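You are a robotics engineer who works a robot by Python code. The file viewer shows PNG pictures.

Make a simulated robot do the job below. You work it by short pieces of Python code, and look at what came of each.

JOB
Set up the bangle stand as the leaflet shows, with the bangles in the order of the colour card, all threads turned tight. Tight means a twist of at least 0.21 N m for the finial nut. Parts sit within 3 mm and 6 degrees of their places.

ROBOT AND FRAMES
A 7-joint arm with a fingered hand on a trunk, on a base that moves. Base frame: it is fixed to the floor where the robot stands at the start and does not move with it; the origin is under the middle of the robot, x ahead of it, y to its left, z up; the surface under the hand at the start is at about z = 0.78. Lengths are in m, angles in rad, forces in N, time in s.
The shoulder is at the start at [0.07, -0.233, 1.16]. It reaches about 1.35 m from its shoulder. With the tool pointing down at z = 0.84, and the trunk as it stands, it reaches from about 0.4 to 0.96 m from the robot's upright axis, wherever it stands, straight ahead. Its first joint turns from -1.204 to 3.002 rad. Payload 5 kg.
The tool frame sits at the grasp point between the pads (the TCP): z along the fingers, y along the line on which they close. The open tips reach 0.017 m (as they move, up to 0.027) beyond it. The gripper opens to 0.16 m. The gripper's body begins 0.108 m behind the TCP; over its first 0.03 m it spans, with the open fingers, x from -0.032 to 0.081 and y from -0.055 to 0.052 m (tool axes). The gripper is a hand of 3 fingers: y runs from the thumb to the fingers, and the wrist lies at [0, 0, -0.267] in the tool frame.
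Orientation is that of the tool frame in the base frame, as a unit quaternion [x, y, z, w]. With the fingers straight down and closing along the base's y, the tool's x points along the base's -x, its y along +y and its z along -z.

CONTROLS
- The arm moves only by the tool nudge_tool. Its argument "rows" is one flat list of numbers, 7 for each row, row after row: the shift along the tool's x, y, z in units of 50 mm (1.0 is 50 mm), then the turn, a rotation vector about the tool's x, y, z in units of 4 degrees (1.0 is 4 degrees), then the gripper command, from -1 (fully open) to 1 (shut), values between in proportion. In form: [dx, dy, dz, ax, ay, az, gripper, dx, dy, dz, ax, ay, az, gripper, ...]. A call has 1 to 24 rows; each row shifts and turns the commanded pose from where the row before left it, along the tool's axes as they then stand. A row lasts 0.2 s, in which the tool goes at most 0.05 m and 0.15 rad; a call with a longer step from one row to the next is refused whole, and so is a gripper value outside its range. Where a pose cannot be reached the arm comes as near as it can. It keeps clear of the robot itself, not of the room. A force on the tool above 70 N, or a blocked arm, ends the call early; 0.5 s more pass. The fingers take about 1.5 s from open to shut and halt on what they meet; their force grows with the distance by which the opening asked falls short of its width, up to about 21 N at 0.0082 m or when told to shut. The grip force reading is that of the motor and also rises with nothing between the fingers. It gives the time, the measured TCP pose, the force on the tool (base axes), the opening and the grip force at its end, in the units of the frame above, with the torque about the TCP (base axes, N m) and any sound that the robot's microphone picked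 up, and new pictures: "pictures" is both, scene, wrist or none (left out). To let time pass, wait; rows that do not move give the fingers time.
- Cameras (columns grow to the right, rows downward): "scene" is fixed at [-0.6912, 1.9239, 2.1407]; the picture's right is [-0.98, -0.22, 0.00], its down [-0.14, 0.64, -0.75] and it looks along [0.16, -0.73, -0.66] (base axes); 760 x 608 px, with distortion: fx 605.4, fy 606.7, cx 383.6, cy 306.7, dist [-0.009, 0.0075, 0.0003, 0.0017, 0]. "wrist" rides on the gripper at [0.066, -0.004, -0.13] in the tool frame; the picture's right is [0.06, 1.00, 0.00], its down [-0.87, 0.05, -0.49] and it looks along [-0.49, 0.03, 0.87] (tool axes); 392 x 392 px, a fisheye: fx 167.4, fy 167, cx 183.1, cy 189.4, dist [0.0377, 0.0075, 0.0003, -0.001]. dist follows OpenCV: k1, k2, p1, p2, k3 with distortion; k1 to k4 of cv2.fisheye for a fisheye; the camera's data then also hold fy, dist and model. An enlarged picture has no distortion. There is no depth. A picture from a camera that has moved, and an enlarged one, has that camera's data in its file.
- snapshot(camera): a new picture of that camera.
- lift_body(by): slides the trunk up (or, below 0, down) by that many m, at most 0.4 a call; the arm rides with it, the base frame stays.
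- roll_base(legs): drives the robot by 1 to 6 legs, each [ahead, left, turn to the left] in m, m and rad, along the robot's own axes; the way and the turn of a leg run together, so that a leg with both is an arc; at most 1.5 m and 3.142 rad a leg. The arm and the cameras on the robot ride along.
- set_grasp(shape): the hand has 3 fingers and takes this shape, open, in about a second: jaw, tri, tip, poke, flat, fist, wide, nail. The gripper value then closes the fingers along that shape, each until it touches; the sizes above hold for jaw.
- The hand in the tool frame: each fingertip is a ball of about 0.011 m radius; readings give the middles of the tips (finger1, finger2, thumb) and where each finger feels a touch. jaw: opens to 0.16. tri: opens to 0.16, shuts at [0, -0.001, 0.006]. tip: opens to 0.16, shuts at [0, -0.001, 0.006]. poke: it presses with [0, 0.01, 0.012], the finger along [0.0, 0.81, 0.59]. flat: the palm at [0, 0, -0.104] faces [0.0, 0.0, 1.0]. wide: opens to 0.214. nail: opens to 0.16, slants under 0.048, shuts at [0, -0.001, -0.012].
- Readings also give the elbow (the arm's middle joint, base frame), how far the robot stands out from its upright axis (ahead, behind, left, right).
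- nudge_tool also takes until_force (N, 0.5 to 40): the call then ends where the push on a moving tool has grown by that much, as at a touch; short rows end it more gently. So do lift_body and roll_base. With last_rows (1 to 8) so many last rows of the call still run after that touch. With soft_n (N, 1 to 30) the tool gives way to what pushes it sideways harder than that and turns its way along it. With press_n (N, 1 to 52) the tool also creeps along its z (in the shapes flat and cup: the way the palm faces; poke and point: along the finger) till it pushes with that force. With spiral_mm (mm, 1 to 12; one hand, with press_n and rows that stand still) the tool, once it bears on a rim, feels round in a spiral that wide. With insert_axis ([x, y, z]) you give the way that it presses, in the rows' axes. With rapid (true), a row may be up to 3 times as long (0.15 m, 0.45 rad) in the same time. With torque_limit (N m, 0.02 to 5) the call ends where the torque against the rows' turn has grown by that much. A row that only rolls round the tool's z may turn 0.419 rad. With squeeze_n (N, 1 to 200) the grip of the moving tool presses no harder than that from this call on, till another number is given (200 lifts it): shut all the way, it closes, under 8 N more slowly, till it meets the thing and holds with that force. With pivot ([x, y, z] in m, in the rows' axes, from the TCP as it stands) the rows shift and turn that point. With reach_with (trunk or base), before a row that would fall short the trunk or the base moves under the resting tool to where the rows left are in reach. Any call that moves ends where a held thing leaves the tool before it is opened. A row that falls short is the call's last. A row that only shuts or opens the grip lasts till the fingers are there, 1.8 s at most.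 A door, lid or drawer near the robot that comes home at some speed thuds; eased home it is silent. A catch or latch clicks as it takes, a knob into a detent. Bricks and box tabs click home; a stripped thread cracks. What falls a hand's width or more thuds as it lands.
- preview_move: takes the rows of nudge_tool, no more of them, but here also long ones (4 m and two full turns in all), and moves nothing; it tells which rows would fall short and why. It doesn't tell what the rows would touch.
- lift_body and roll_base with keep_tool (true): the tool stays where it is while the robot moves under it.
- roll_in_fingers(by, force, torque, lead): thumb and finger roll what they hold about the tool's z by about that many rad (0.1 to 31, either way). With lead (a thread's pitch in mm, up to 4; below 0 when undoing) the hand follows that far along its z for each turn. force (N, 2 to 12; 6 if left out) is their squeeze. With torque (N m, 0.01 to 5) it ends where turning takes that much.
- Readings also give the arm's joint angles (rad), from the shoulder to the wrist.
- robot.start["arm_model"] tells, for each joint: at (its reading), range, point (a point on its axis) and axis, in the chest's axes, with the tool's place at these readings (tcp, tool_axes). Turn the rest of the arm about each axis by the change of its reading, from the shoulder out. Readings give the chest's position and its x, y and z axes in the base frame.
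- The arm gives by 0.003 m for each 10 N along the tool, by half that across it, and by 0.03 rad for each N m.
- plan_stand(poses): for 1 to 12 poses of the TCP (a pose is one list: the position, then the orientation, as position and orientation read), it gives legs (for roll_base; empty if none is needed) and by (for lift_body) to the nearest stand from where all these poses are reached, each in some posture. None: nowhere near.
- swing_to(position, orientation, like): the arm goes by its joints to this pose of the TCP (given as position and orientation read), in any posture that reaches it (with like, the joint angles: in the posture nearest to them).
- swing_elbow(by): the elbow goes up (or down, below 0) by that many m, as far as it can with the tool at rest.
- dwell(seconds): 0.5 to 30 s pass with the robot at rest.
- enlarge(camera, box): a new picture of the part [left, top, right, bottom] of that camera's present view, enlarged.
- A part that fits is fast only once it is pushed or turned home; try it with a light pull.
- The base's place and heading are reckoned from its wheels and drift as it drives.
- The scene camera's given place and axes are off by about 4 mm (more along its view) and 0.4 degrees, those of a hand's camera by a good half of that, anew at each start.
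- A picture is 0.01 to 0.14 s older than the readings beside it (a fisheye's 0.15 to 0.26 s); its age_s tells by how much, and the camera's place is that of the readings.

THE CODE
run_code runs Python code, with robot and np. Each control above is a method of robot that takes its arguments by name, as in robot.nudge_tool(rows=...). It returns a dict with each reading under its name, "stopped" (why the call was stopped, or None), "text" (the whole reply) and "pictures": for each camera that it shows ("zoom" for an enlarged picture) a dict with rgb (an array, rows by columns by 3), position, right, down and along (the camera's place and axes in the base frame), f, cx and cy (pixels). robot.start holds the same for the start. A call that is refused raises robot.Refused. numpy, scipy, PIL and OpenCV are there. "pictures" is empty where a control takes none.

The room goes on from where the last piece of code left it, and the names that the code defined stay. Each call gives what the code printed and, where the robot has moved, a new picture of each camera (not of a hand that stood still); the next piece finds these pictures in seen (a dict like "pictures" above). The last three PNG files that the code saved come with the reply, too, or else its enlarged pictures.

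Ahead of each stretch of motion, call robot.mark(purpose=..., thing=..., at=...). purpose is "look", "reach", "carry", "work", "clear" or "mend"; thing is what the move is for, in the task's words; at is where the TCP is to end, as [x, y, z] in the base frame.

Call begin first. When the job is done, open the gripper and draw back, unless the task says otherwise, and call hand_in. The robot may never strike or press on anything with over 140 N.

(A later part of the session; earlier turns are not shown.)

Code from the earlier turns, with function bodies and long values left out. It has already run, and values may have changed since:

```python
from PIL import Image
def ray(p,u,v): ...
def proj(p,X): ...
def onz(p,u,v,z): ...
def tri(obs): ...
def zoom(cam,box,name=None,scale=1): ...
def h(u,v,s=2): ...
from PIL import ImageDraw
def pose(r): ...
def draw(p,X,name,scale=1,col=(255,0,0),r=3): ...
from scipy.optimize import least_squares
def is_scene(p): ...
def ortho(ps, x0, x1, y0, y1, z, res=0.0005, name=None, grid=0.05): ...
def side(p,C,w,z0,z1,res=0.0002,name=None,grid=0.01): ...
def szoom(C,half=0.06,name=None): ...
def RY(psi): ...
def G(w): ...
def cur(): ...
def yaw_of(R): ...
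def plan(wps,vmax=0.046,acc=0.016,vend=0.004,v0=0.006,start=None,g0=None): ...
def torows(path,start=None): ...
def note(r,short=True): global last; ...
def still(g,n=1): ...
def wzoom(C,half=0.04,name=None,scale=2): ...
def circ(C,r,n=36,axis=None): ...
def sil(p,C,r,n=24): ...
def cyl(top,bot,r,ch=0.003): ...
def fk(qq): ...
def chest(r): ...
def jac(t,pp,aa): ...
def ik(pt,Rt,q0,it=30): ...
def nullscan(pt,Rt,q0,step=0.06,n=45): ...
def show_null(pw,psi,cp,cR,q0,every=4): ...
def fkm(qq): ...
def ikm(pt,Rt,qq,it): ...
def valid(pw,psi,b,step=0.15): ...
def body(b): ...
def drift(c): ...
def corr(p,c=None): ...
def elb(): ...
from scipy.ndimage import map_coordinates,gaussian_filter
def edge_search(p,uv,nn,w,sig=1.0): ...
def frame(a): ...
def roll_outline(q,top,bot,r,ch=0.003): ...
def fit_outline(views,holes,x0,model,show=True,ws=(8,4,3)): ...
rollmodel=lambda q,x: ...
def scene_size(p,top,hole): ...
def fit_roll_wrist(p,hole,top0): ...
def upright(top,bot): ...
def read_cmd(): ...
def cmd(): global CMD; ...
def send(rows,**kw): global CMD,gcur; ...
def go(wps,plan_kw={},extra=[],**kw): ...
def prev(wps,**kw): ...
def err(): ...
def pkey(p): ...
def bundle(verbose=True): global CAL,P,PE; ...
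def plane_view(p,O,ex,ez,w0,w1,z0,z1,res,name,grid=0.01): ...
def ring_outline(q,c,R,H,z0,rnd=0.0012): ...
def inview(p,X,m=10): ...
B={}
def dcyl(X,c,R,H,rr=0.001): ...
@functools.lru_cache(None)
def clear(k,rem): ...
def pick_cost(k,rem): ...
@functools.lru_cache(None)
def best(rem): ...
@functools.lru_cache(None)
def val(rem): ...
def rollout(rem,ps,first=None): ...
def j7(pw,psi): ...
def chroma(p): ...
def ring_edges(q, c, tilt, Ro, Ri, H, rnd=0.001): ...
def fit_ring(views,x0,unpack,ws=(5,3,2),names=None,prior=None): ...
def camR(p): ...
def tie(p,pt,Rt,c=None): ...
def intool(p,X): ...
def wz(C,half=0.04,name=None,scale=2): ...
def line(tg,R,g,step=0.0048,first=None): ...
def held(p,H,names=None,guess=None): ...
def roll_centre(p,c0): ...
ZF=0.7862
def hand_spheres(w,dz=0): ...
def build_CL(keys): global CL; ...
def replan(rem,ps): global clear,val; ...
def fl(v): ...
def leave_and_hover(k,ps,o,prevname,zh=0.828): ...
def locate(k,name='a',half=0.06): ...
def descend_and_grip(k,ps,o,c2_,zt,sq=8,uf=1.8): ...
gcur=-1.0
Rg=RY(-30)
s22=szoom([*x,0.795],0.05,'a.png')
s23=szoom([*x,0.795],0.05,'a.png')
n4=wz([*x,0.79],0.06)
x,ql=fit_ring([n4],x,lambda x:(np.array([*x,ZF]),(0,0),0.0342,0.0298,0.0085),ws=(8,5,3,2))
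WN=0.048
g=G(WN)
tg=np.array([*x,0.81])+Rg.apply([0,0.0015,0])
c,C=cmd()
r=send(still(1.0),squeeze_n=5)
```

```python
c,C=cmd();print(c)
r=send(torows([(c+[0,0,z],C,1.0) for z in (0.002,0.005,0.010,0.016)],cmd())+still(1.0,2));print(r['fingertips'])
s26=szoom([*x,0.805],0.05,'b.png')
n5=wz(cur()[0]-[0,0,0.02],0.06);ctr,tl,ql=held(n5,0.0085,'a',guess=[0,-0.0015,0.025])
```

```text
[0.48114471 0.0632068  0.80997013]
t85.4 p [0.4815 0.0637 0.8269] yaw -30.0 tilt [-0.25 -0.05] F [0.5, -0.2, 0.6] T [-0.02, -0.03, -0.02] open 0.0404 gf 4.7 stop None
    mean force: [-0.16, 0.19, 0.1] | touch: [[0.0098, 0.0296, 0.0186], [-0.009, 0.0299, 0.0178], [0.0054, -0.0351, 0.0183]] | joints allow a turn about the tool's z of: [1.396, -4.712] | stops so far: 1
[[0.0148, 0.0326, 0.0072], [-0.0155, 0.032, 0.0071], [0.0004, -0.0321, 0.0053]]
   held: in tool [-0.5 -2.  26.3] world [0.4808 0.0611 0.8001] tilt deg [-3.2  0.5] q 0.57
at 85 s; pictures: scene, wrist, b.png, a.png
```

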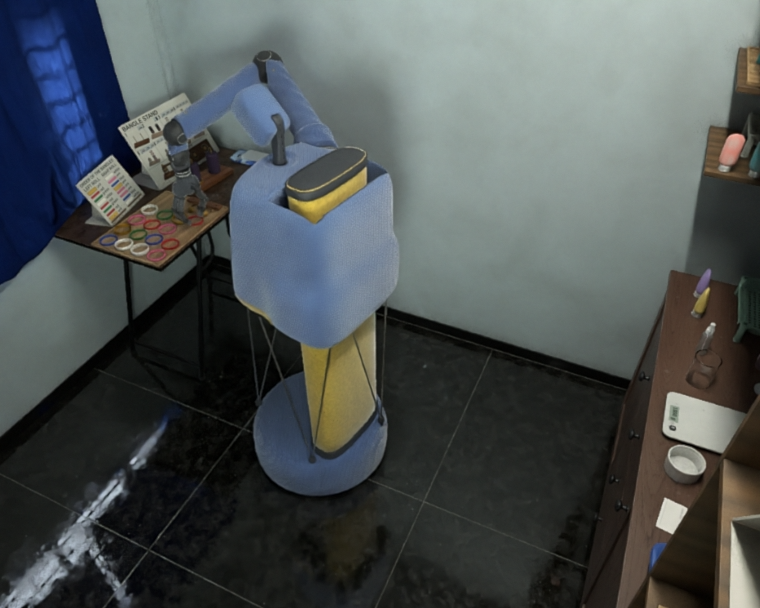

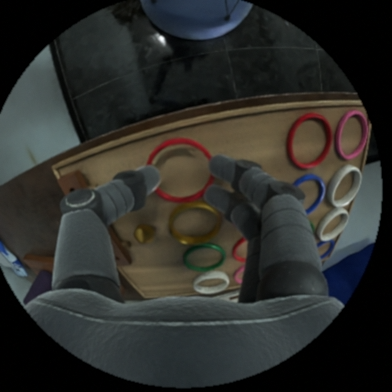

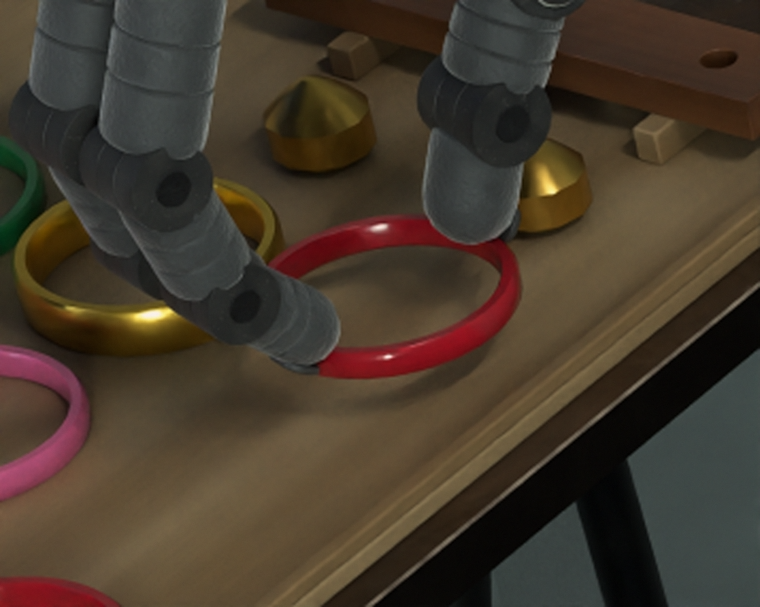

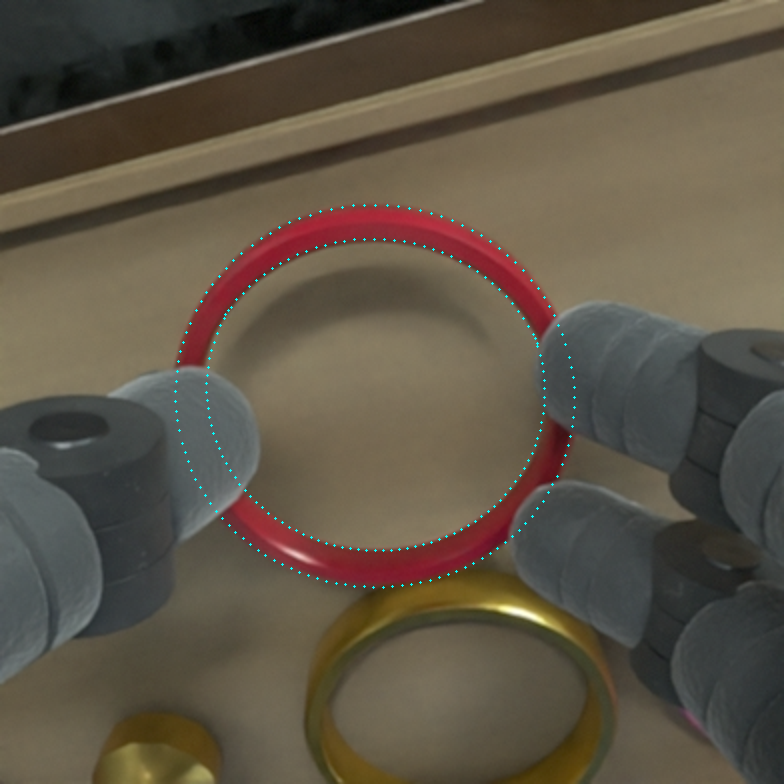

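```python
n6=wz([*B['r3c0']['c'],0.79],0.06)
x,ql=fit_ring([n6],B['r3c0']['c'],lambda x:(np.array([*x,ZF]),(0,0),0.0342,0.0298,0.0138),ws=(8,5,3,2));print(x,ql,B['r3c0']['c'])
W_=B['r3c0']['c']+[-0.0005,0.001]
off=intool(n5,ctr);Rg=RY(32.5)
tg=np.array([*W_,ZF+0.014+0.007])-Rg.apply(off)
robot.mark(purpose='carry',thing='red bangle onto the white one, to be gripped lower',at=fl(tg-[0,0,0.007]))
c,C=cmd()
r=go([dict(p=[c[0]+0.02,c[1]-0.005,0.843],R=RY(-25),r=0.02),dict(p=[tg[0]-0.01,tg[1]+0.002,0.843],R=Rg,r=0.015),dict(p=tg)],plan_kw=dict(vmax=0.035,acc=0.012),extra=still(1.0,2));YAWCUR=32.5
n7=wz([*W_,0.80],0.06);ctr,tl,ql=held(n7,0.0085,'a',guess=off)
x,ql=fit_ring([n7],W_,lambda x:(np.array([*x,ZF]),(0,0),0.0342,0.0298,0.0138),ws=(6,4,3,2),names='c');print(x,ql)
s27=szoom([*W_,0.805],0.055,'b.png')
```

```text
[0.71437194 0.00709154] 0.36 [0.71308108 0.00406377]
t88.3 p [0.7108 0.0071 0.834 ] yaw 32.6 tilt [0.08 0.14] F [-0.3, -0.7, 0.6] T [0.05, 0.02, -0.02] open 0.0404 gf 4.6 stop None
    mean force: [-0.18, -0.28, -0.65] | touch: [[0.01, 0.0303, 0.0174], [-0.0085, 0.0304, 0.0183], [0.0061, -0.0356, 0.0182]] | joints allow a turn about the tool's z of: [2.967, -3.316] | stops so far: 1
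   held: in tool [-0.3 -2.1 25.5] world [0.7123 0.0053 0.8084] tilt deg [-0.8 -2.2] q 0.5
[0.70989532 0.00668459] 0.48
at 88 s; pictures: scene, wrist, a.png, c.png, b.png
```

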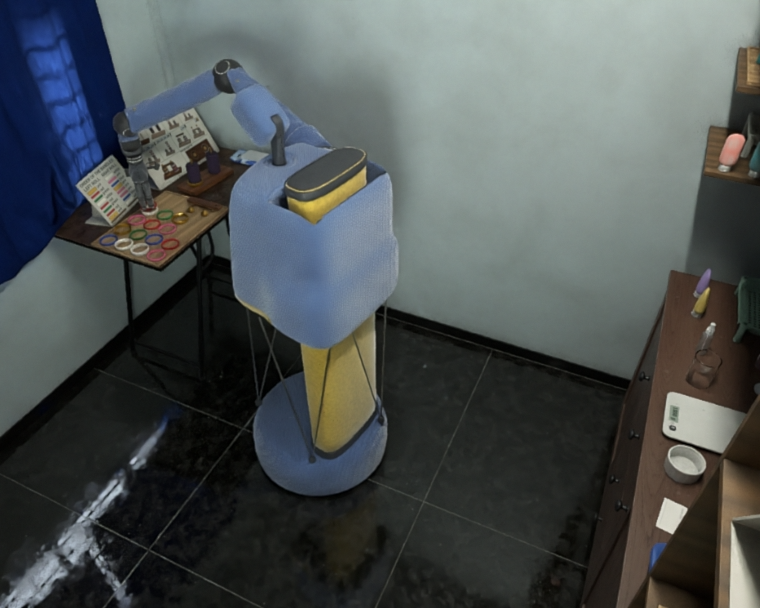

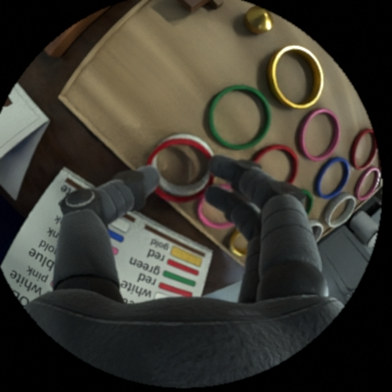

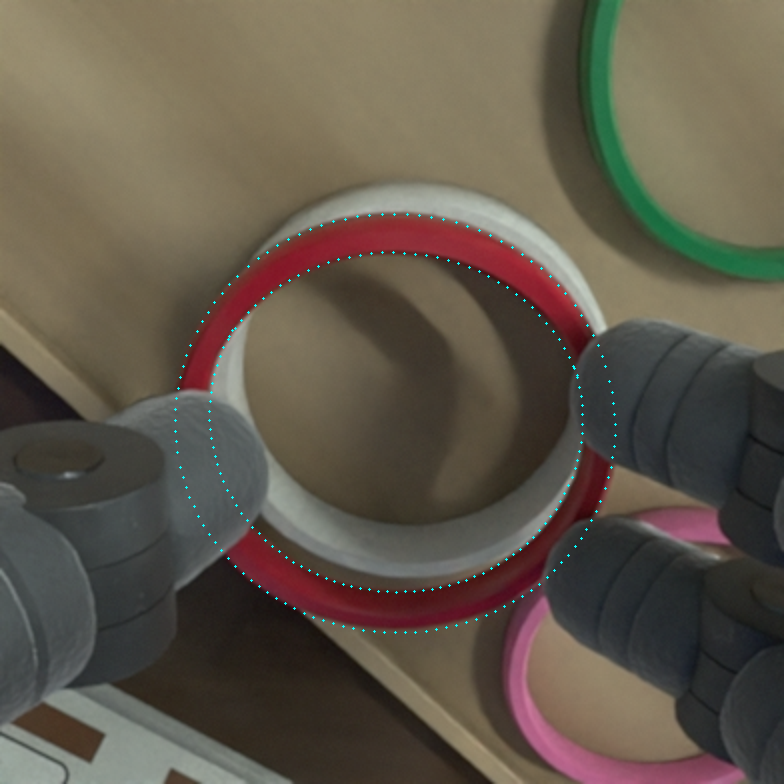

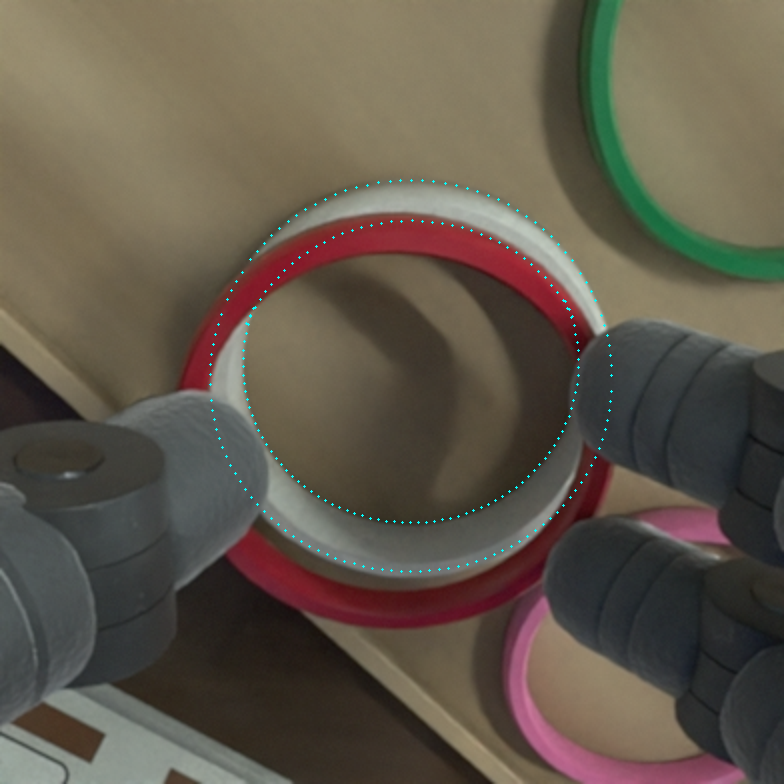

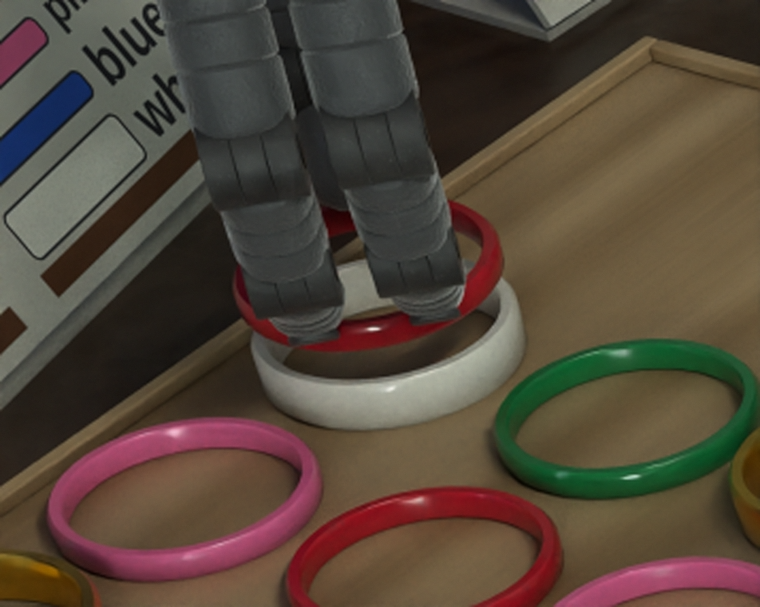

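```python
def ringat(views,c0,z,H,ws=(6,4,3,2),names=None):
    return fit_ring(views,c0,lambda x:(np.array([*x,z]),(0,0),0.0342,0.0298,H),ws=ws,names=names)
ES=np.array([0.857,0.515])
xw,_=ringat([s27],x,ZF,0.0138);xr,_=fit_ring([s27],[*ctr,0,0],lambda y:(np.array([y[0],y[1],ctr[2]]),y[3:]*20,0.0342,0.0298,0.0085),names='b',prior=lambda y:[(y[2]-ctr[2])*1e3])
print('scene white',xw,'red',xr[:2],np.degrees(xr[3:]*20),'lateral red-white: scene',(xr[:2]-xw)@ES*1e3,'wrist',(ctr[:2]-x)@ES*1e3)
def survey(keys):
    for kk in keys:
        p=wz([*B[kk]['c'],0.79],0.055)
        y,ql=ringat([p],B[kk]['c'],ZF,B[kk]['H']-0.0003,ws=(8,5,3,2))
        print('   survey',kk,(y*1e3).round(1),ql,'shift',((y-B[kk]['c'])*1e3).round(1))
        if ql>0.5: B[kk]['c']=y
survey(['r2c0','r2c1','r1c0'])
```

```text
scene white [0.71260572 0.00434797] red [0.71518161 0.00176122] [-0.62945344 -0.71397479] lateral red-white: scene 0.8753628914771658 wrist 1.3613497202359068
   survey r2c0 [631.8  24. ] 0.43 shift [-3.3  0.9]
   survey r2c1 [648.7 101.3] 0.32 shift [-3.8  1.5]
   survey r1c0 [557.5  41.8] 0.14 shift [-0.3  0.9]
at 88 s; pictures: b.png
```

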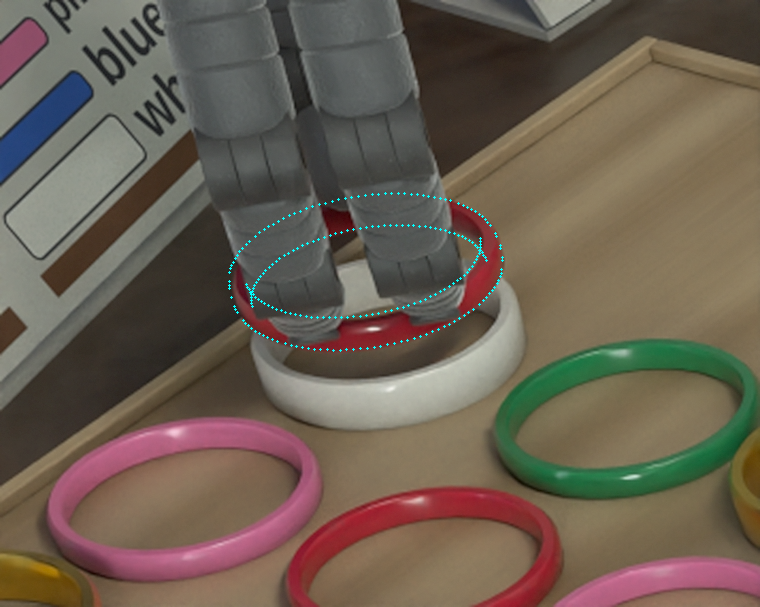

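```python
B['r3c0']['c']=np.array([0.7103,0.0070])
for kk in ('r2c0','r2c1','r1c0','r2c2','r1c2','r1c3','r2c3','r3c1','r3c2','r3c3','r0c3'): B[kk]['c']=B[kk]['c']+[-0.0015,0.0015]
def lower(dxy,dz,R=None,uf=1.2,first=0.002,step=0.003):
    c,C=cmd();R=R or C;n=int(np.ceil((dz-first)/step))
    path=[(np.array([c[0]+dxy[0],c[1]+dxy[1],z]),R,gcur) for z in np.linspace(c[2]-first,c[2]-dz,n+1)]
    return send(torows(path,cmd()),until_force=uf)
r=lower([-0.0024,0.002],0.011)
s28=szoom([*W_,0.805],0.055,'b.png')
n8=wz([*W_,0.80],0.06,'a.png')
```

```text
t89.8 p [0.7094 0.0083 0.8248] yaw 32.6 tilt [0.08 0.14] F [-0.6, 0.3, 0.4] T [0.01, -0.04, -0.02] open 0.0408 gf 4.8 stop stopped in row 4: the force on the tool changed by as much as was asked; the commanded pose now lies on the row's line, as far along as the tool got
    touch: [[0.0099, 0.0301, 0.0177], [-0.0092, 0.0299, 0.0184], [0.0051, -0.0346, 0.0186]] | joints allow a turn about the tool's z of: [2.967, -3.316] | stops so far: 1 | stopped in row 4: the force on the tool changed by as much as was asked; the commanded pose now lies on the row's line, as far along as the tool got
at 90 s; pictures: scene, wrist, b.png, a.png
```

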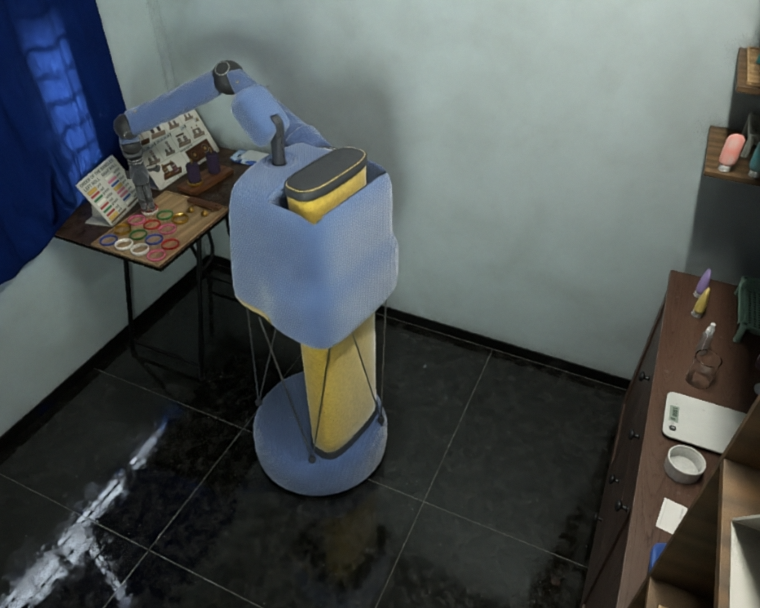

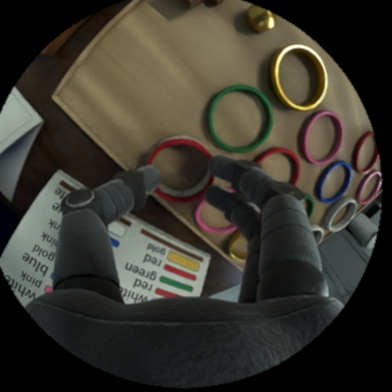

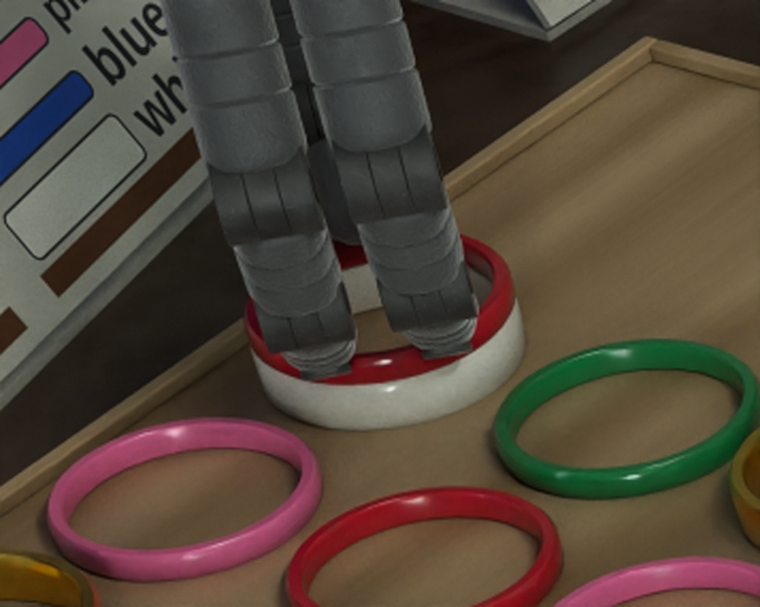

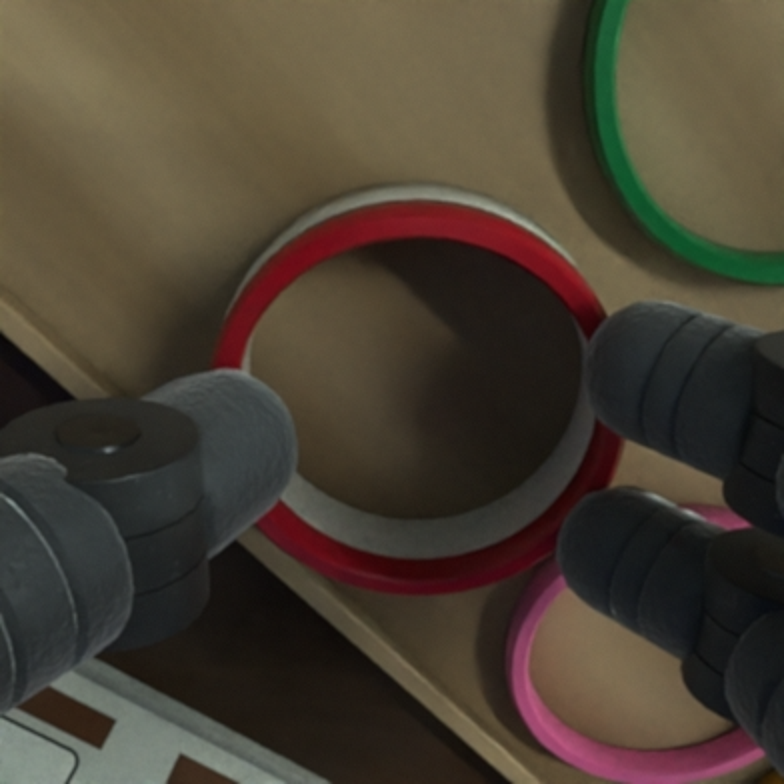

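```python
WN=0.048
def release(name,w):
    c,C=cmd();robot.mark(purpose='clear',thing=name,at=fl(c+[0,0,0.015]))
    return send(torows([(c+[0,0,0.0005],C,gcur)],cmd())+still(G(w)))
def over_thin(k,ps,zclear,purpose='reach'):
    global YAWCUR
    c,C=cmd();Rg=RY(ps);tg=np.array([*B[k]['c'],0.8095])+Rg.apply([0,0.0015,0])
    robot.mark(purpose=purpose,thing=B[k]['col']+' bangle',at=fl(tg))
    wps=[dict(p=[c[0],c[1],zclear+0.006],R=C,r=0.012,g=G(WN)),dict(p=[tg[0],tg[1],zclear+0.004],R=Rg,r=0.018),dict(p=[tg[0],tg[1],0.819])]
    r=go(wps,extra=still(G(WN),2));YAWCUR=ps
    return locate(k)
release('red bangle',WN)
k='r2c0';c2_,ql,pic=over_thin(k,32.5,0.838)
s29=szoom([*W_,0.80],0.07,'b.png')
```

```text
t90.7 p [0.7094 0.0083 0.825 ] yaw 32.6 tilt [0.08 0.14] F [0.6, 0.0, 0.1] T [-0.03, 0.02, 0.0] open 0.0472 gf 0.1 stop None
    joints allow a turn about the tool's z of: [2.967, -3.316] | stops so far: 1
t92.4 p [0.6307 0.0268 0.8209] yaw 32.6 tilt [0.08 0.14] F [-0.1, -1.1, 0.6] T [-0.03, -0.02, 0.01] open 0.0474 gf 0.1 stop None
    mean force: [0.06, -0.09, -0.32] | joints allow a turn about the tool's z of: [2.793, -3.316] | stops so far: 1
   found r2c0 [634.   24.2 785.6] 0.4 at floor [633.7  24.1] 0.4 shift [ 0.1 -0.5] tcp-cmd [-0.9  0.5  1.2]
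at 92 s; pictures: scene, wrist, a.png, b.png
```

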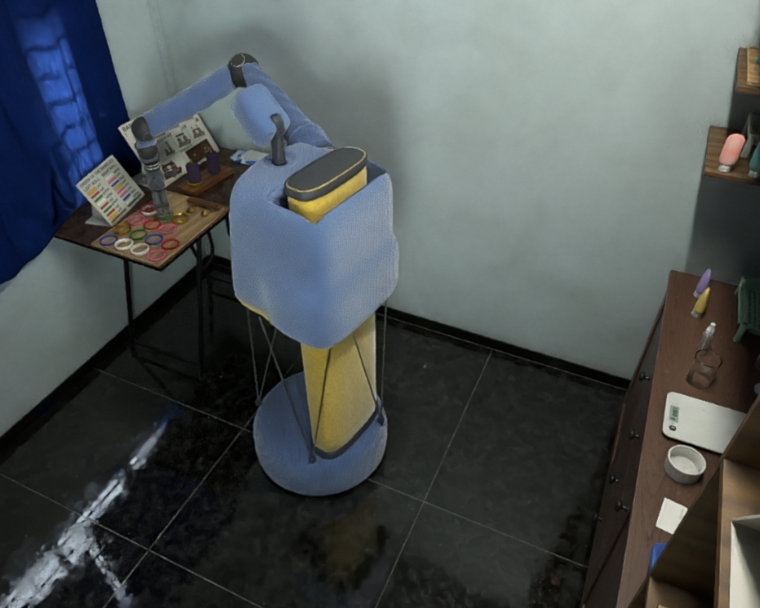

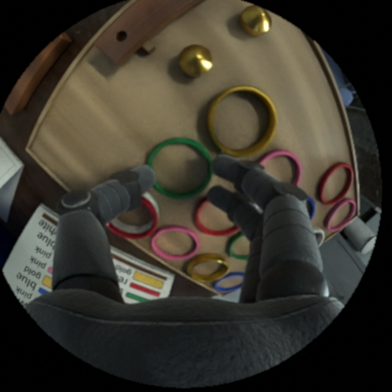

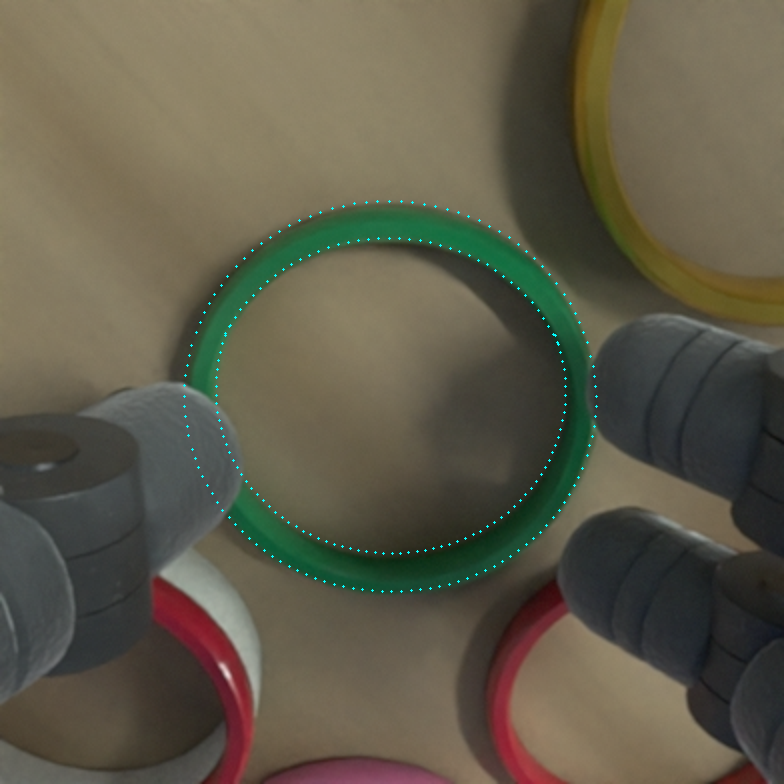

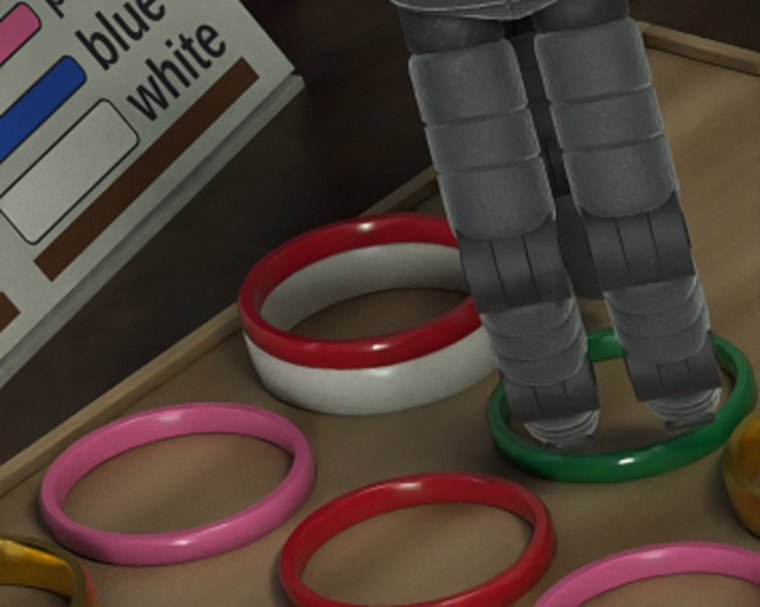

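```python
def nail_grip(k,c2_):
    B[k]['c']=np.array(c2_);c,C=cmd();tg=np.array([*c2_,0.81])+C.apply([0,0.0015,0])
    r=lower(tg[:2]-c[:2],c[2]-0.8065,uf=1.3,first=0.003)
    if not r['stopped'] or abs(r['position'][2]-0.8095)>0.003: print('ODD HEIGHT');return False
    r=send(still(1.0),squeeze_n=5)
    return 0.038<r['opening']<0.043 and r['grasp_force']>3
def to_stack(k,base,hs,ps,over=0.0):
    global YAWCUR
    c,C=cmd();Rg=RY(ps);off=np.array([-0.0003,-0.002,0.0255])
    tg=np.array([*B[base]['c'],ZF+hs+0.006])-Rg.apply(off);zc=max(tg[2],ZF+over+0.0255+0.006)+0.008
    robot.mark(purpose='carry',thing=B[k]['col']+' bangle onto the stack in the tray',at=fl(tg-[0,0,0.006]))
    wps=[dict(p=[c[0],c[1],zc],R=C,r=0.014,v=0.02),dict(p=[tg[0],tg[1],zc],R=Rg,r=0.01),dict(p=tg)]
    r=go(wps,plan_kw=dict(vmax=0.035,acc=0.012,v0=0.002),extra=still(1.0,2));YAWCUR=ps
    if r['stopped']: return None
    p=wz([*B[base]['c'],ZF+hs],0.06);ctr,tl,ql=held(p,0.0085,'a',guess=off)
    return p,ctr
STK=dict(base='r3c0',h=0.0225)
if nail_grip(k,c2_):
    pic,ctr=to_stack(k,'r3c0',0.0225,32.5)
    x,ql=ringat([pic],B['r3c0']['c'],ZF+0.014,0.0085,names='c');print(x,ql,'offset',(x-ctr[:2])*1e3)
    s30=szoom([*W_,0.81],0.055,'b.png')
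```

```text
t94.1 p [0.6331 0.0239 0.81  ] yaw 32.6 tilt [0.08 0.14] F [-0.2, -0.1, 0.5] T [-0.02, 0.0, 0.0] open 0.0477 gf 0.0 stop stopped in row 5: the force on the tool changed by as much as was asked; the commanded pose now lies on the row's line, as far along as the tool got
    touch: [-, -, [0.0005, -0.0339, 0.016]] | joints allow a turn about the tool's z of: [2.793, -3.316] | stops so far: 1 | stopped in row 5: the force on the tool changed by as much as was asked; the commanded pose now lies on the row's line, as far along as the tool got
t94.8 p [0.634  0.0235 0.8106] yaw 32.6 tilt [0.08 0.14] F [0.1, 0.1, 1.4] T [-0.02, 0.02, -0.01] open 0.0384 gf 5.0 stop None
    mean force: [-0.16, -0.08, 1.24] | touch: [[0.0092, 0.029, 0.019], [-0.0112, 0.0291, 0.0183], [-0.0019, -0.0341, 0.0182]] | joints allow a turn about the tool's z of: [2.793, -3.316] | stops so far: 1
t96.8 p [0.7081 0.0087 0.8411] yaw 32.6 tilt [-0.03  0.11] F [-0.8, 0.4, 0.3] T [-0.01, 0.03, -0.01] open 0.0407 gf 5.0 stop None
    mean force: [0.2, -0.3, -0.21] | touch: [[0.0088, 0.029, 0.019], [-0.0103, 0.0293, 0.0179], [-0.0036, -0.0357, 0.018]] | joints allow a turn about the tool's z of: [2.967, -3.316] | stops so far: 1
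   held: in tool [-1.  -3.7 25.8] world [0.7111 0.0058 0.8152] tilt deg [-4.6  0.7] q 0.49
[0.71315176 0.00730749] 0.33 offset [2.00994599 1.54389748]
at 97 s; pictures: scene, wrist, a.png, c.png, b.png
```

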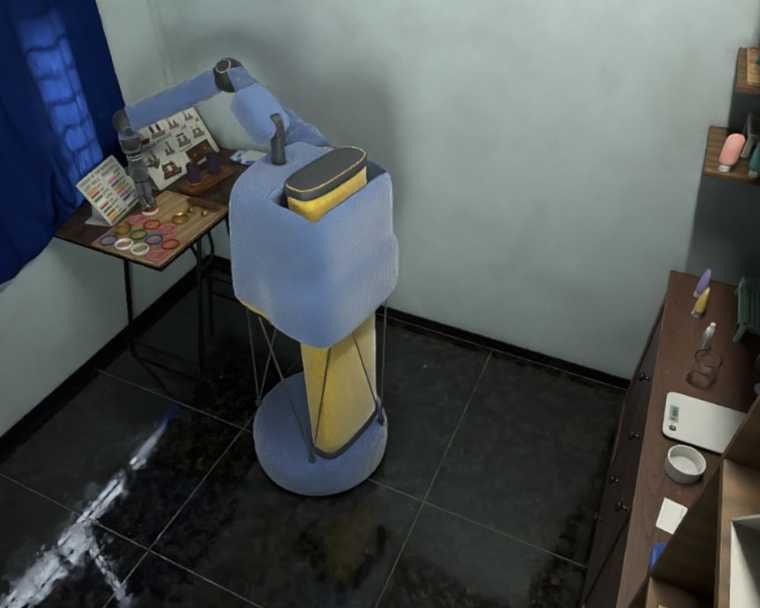

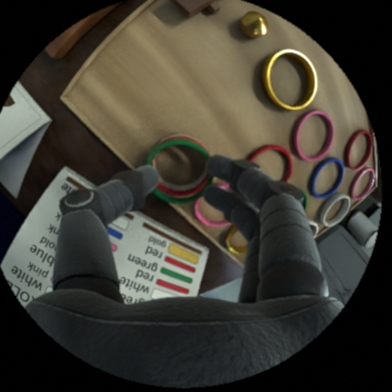

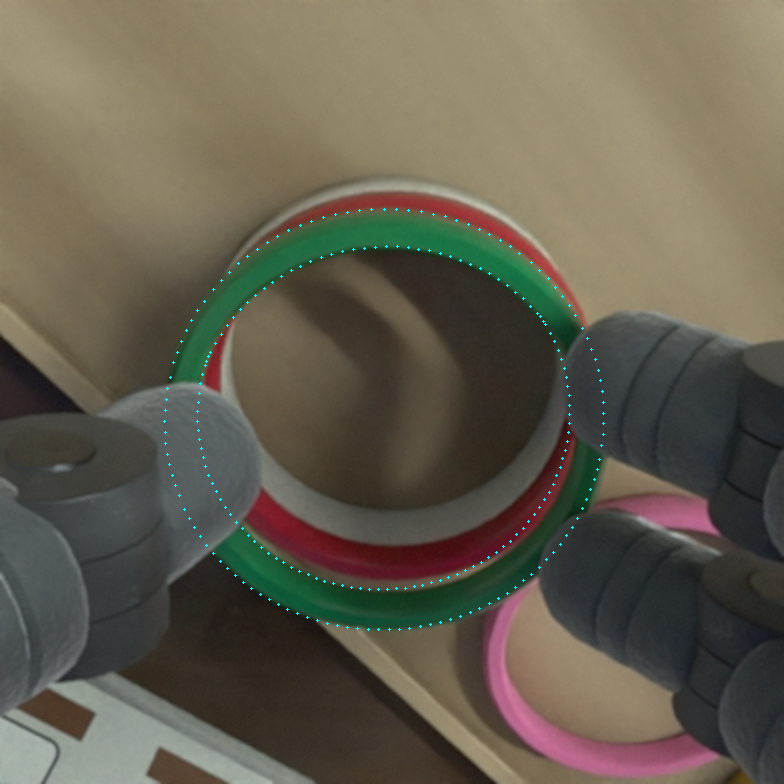

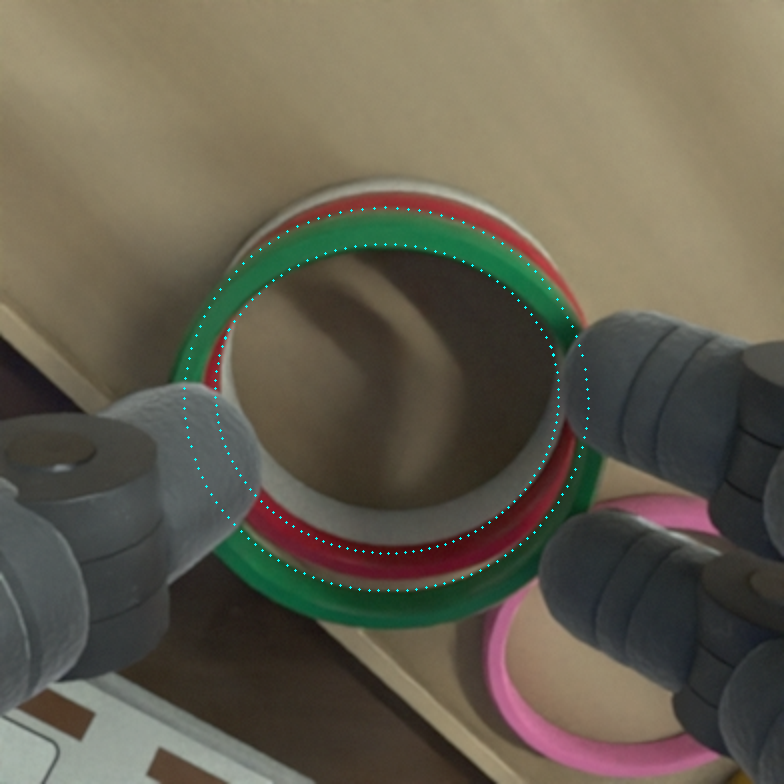

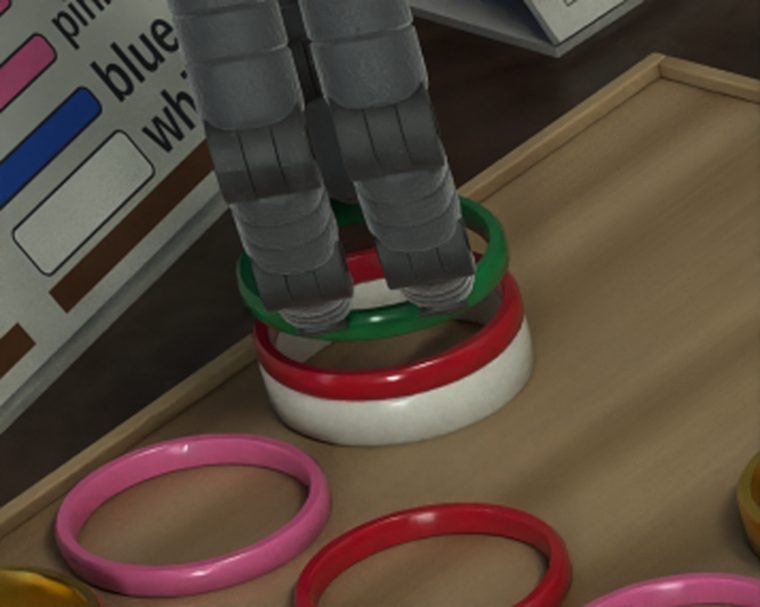

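```python
CW={'red':(1,-1.15,0),'green':(-1.1,1,0),'blue':(-.6,-.3,1),'pink':(.25,-1,.85),'gold':(.5,.5,-1.45),'white':(-.55,0,1)}
def fit_col(views,col,x0,unpack,ws=(6,4,2.5),names=None,prior=None):
    x=np.array(x0,float);qs=[corr(p) for p in views];sgn=np.r_[-np.ones(120),np.ones(120)]
    ims=[gaussian_filter(p['rgb'].astype(float)@np.array(CW[col]),0.8) for p in views]
    if col!='white': ims=[np.maximum(im,0) for im in ims]
    for w in ws:
        data=[]
        for im,q in zip(ims,qs):
            uv,nn=ring_edges(q,*unpack(x));pxmm=q['f']/np.linalg.norm(unpack(x)[0]-q['position'])/1e3;ww=max(w*pxmm*0.5,2)
            s=np.arange(-ww,ww+.01,0.25);U=uv[:,None,:]+s[None,:,None]*nn[:,None,:]
            V=map_coordinates(im,[U[...,1],U[...,0]],order=1,mode='nearest')
            g=np.gradient(V,axis=1)*4*sgn[:,None];i=g.argmax(1);H_,W_=im.shape
            ok=(i>0)&(i<len(s)-1)&(g.max(1)>2.5)&(uv[:,0]>ww)&(uv[:,0]<W_-ww)&(uv[:,1]>ww)&(uv[:,1]<H_-ww)
            data.append((q,uv+s[i,None]*nn,ok,pxmm))
        def res(x):
            r=[]
            for q,e,ok,pxmm in data:
                uv,nn=ring_edges(q,*unpack(x));r.append((((e-uv)*nn).sum(1)/pxmm)[ok])
            if prior: r.append(prior(x))
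            return np.concatenate(r)
        s_=least_squares(res,x,loss='cauchy',f_scale=0.3,x_scale=1e-3,max_nfev=20);x=s_.x
    qual=(np.abs(s_.fun)<0.5).sum()/(240*len(views))
    if names:
        for (q,e,ok,_),nm in zip(data,names):
            sc_=2 if q['rgb'].shape[1]<500 else 1
            im=Image.fromarray((255*(q['rgb']/255.)**.75).astype(np.uint8));im=im.resize((im.width*sc_,im.height*sc_),Image.BICUBIC);d=ImageDraw.Draw(im)
            for u,v in (ring_edges(q,*unpack(x))[0]+.5)*sc_-.5: d.ellipse([u-1,v-1,u+1,v+1],fill=(0,255,255))
            im.save(nm+'.png')
    return x,round(float(qual),2)
HH=lambda col: 0.014 if col in('gold','white') else 0.0083
def ringc(views,col,c0,z,names=None,ws=(6,4,2.5)):
    return fit_col(views,col,c0,lambda x:(np.array([*x,z]),(0,0),0.0341,0.0299,HH(col)),names=names,ws=ws)
def heldc(p,col,guess,names=None):
    t,R=p['tcp'];c0=t+R.apply(guess)
    x,ql=fit_col([p],col,[*c0,0,0],lambda x:(x[:3],x[3:]*20,0.0341,0.0299,HH(col)),ws=(8,5,3,2.5),names=names,prior=lambda x:np.array([(x[2]-c0[2])*1e3,x[3]*300,x[4]*300]))
    print('   held',col,'in tool',(intool(p,x[:3])*1e3).round(1),'world',x[:3].round(4),'tilt',np.degrees(x[3:]*20).round(1),'q',ql)
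    return x[:3],x[3:]*20,ql
ctr,tl,ql=heldc(pic,'green',[-0.0003,-0.002,0.0255],'a')
xr,q1=ringc([pic],'red',B['r3c0']['c'],ZF+0.014,'c');xw,q2=ringc([pic],'white',B['r3c0']['c'],ZF);print('wrist red',xr,q1,'white',xw,q2)
def scene_lat(s,col,c,z,tl=(0,0)):
    y,ql=fit_col([s],col,[c[0]+0.002,c[1]-0.003],lambda x:(np.array([*x,z]),tl,0.0341,0.0299,HH(col)),ws=(8,5,3));return y,ql
for col,c_,z,t_ in (('green',ctr,ctr[2],tl),('red',xr,ZF+0.014,(0,0)),('white',xw,ZF,(0,0))):
    y,ql=scene_lat(s30,col,c_,z,t_);print(col,'scene',y.round(4),ql,'lateral %.1f'%(y@ES*1e3),'wrist lateral %.1f'%(c_[:2]@ES*1e3))
```

```text
held green in tool [-1.2 -3.4 25.6] world [0.7111 0.0061 0.8154] tilt [-2.6 -2.4] q 0.66
wrist red [0.71051663 0.00712551] 0.51 white [0.71106139 0.00690643] 0.44
green scene [0.7147 0.0012] 0.32 lateral 613.1 wrist lateral 612.6
red scene [0.712  0.0045] 0.61 lateral 612.5 wrist lateral 612.6
white scene [0.7126 0.0044] 0.34 lateral 612.9 wrist lateral 612.9
at 97 s; pictures: a.png, c.png
```

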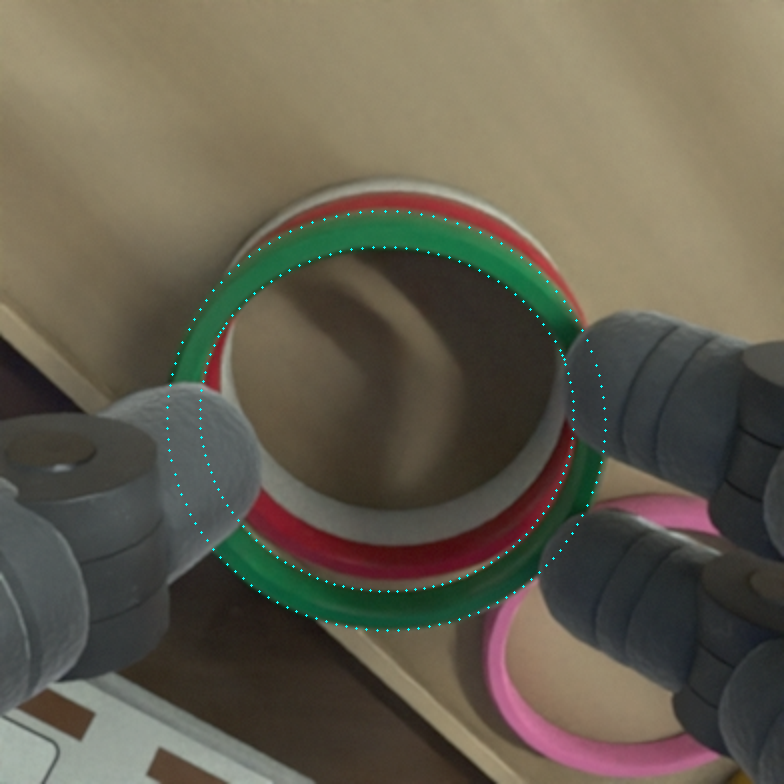

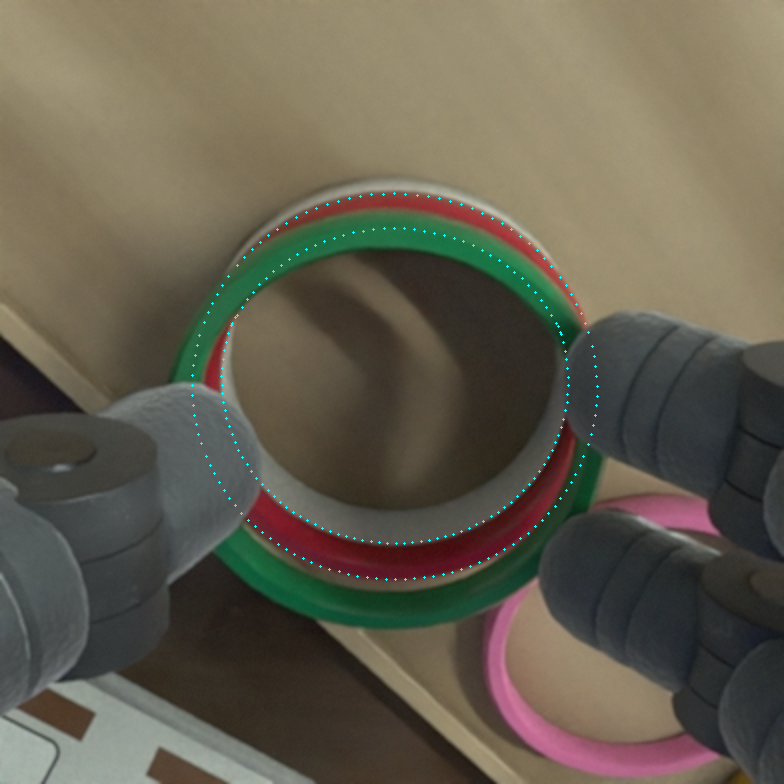

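```python
def locate(k,name='a',half=0.06):
    p=wz([*B[k]['c'],0.79],half)
    x2,ql2=ringc([p],B[k]['col'],B[k]['c'],ZF,name,ws=(8,5,3,2.5))
    print('   found',k,(x2*1e3).round(1),ql2,'shift',((x2-B[k]['c'])*1e3).round(1),'tcp-cmd',((p['tcp'][0]-cmd()[0])*1e3).round(1))
    return x2,ql2,p
B['r3c0']['c']=np.array([0.7107,0.0070])
r=lower([-0.0006,0.001],0.011)
if r['stopped']:
    release('green bangle',WN)
    k='r2c1';c2_,ql,pic=over_thin(k,32.5,0.845)
    s31=szoom([*W_,0.80],0.07,'b.png')
```

```text
t98.3 p [0.7091 0.0093 0.8318] yaw 32.6 tilt [0.08 0.14] F [-0.6, 0.3, 0.6] T [-0.04, 0.03, -0.01] open 0.0404 gf 5.0 stop stopped in row 4: the force on the tool changed by as much as was asked; the commanded pose now lies on the row's line, as far along as the tool got
    touch: [[0.0097, 0.0276, 0.018], [-0.0081, 0.0287, 0.0178], [-0.0012, -0.0363, 0.018]] | joints allow a turn about the tool's z of: [2.967, -3.316] | stops so far: 1 | stopped in row 4: the force on the tool changed by as much as was asked; the commanded pose now lies on the row's line, as far along as the tool got
t99.6 p [0.7087 0.0087 0.8318] yaw 32.6 tilt [0.08 0.14] F [1.1, -0.3, 0.2] T [-0.02, -0.03, -0.02] open 0.0492 gf 0.0 stop None
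    joints allow a turn about the tool's z of: [2.967, -3.316] | stops so far: 1
t101.3 p [0.6488 0.1034 0.8197] yaw 32.6 tilt [0.08 0.14] F [0.6, 0.0, 0.5] T [-0.01, -0.03, 0.02] open 0.0492 gf 0.1 stop None
    mean force: [-0.4, -0.04, -0.82] | joints allow a turn about the tool's z of: [2.793, -3.491] | stops so far: 1
   found r2c1 [650.9 102.4] 0.83 shift [-0.1  1. ] tcp-cmd [-0.8  0.5  0.8]
at 101 s; pictures: scene, wrist, a.png, b.png
```

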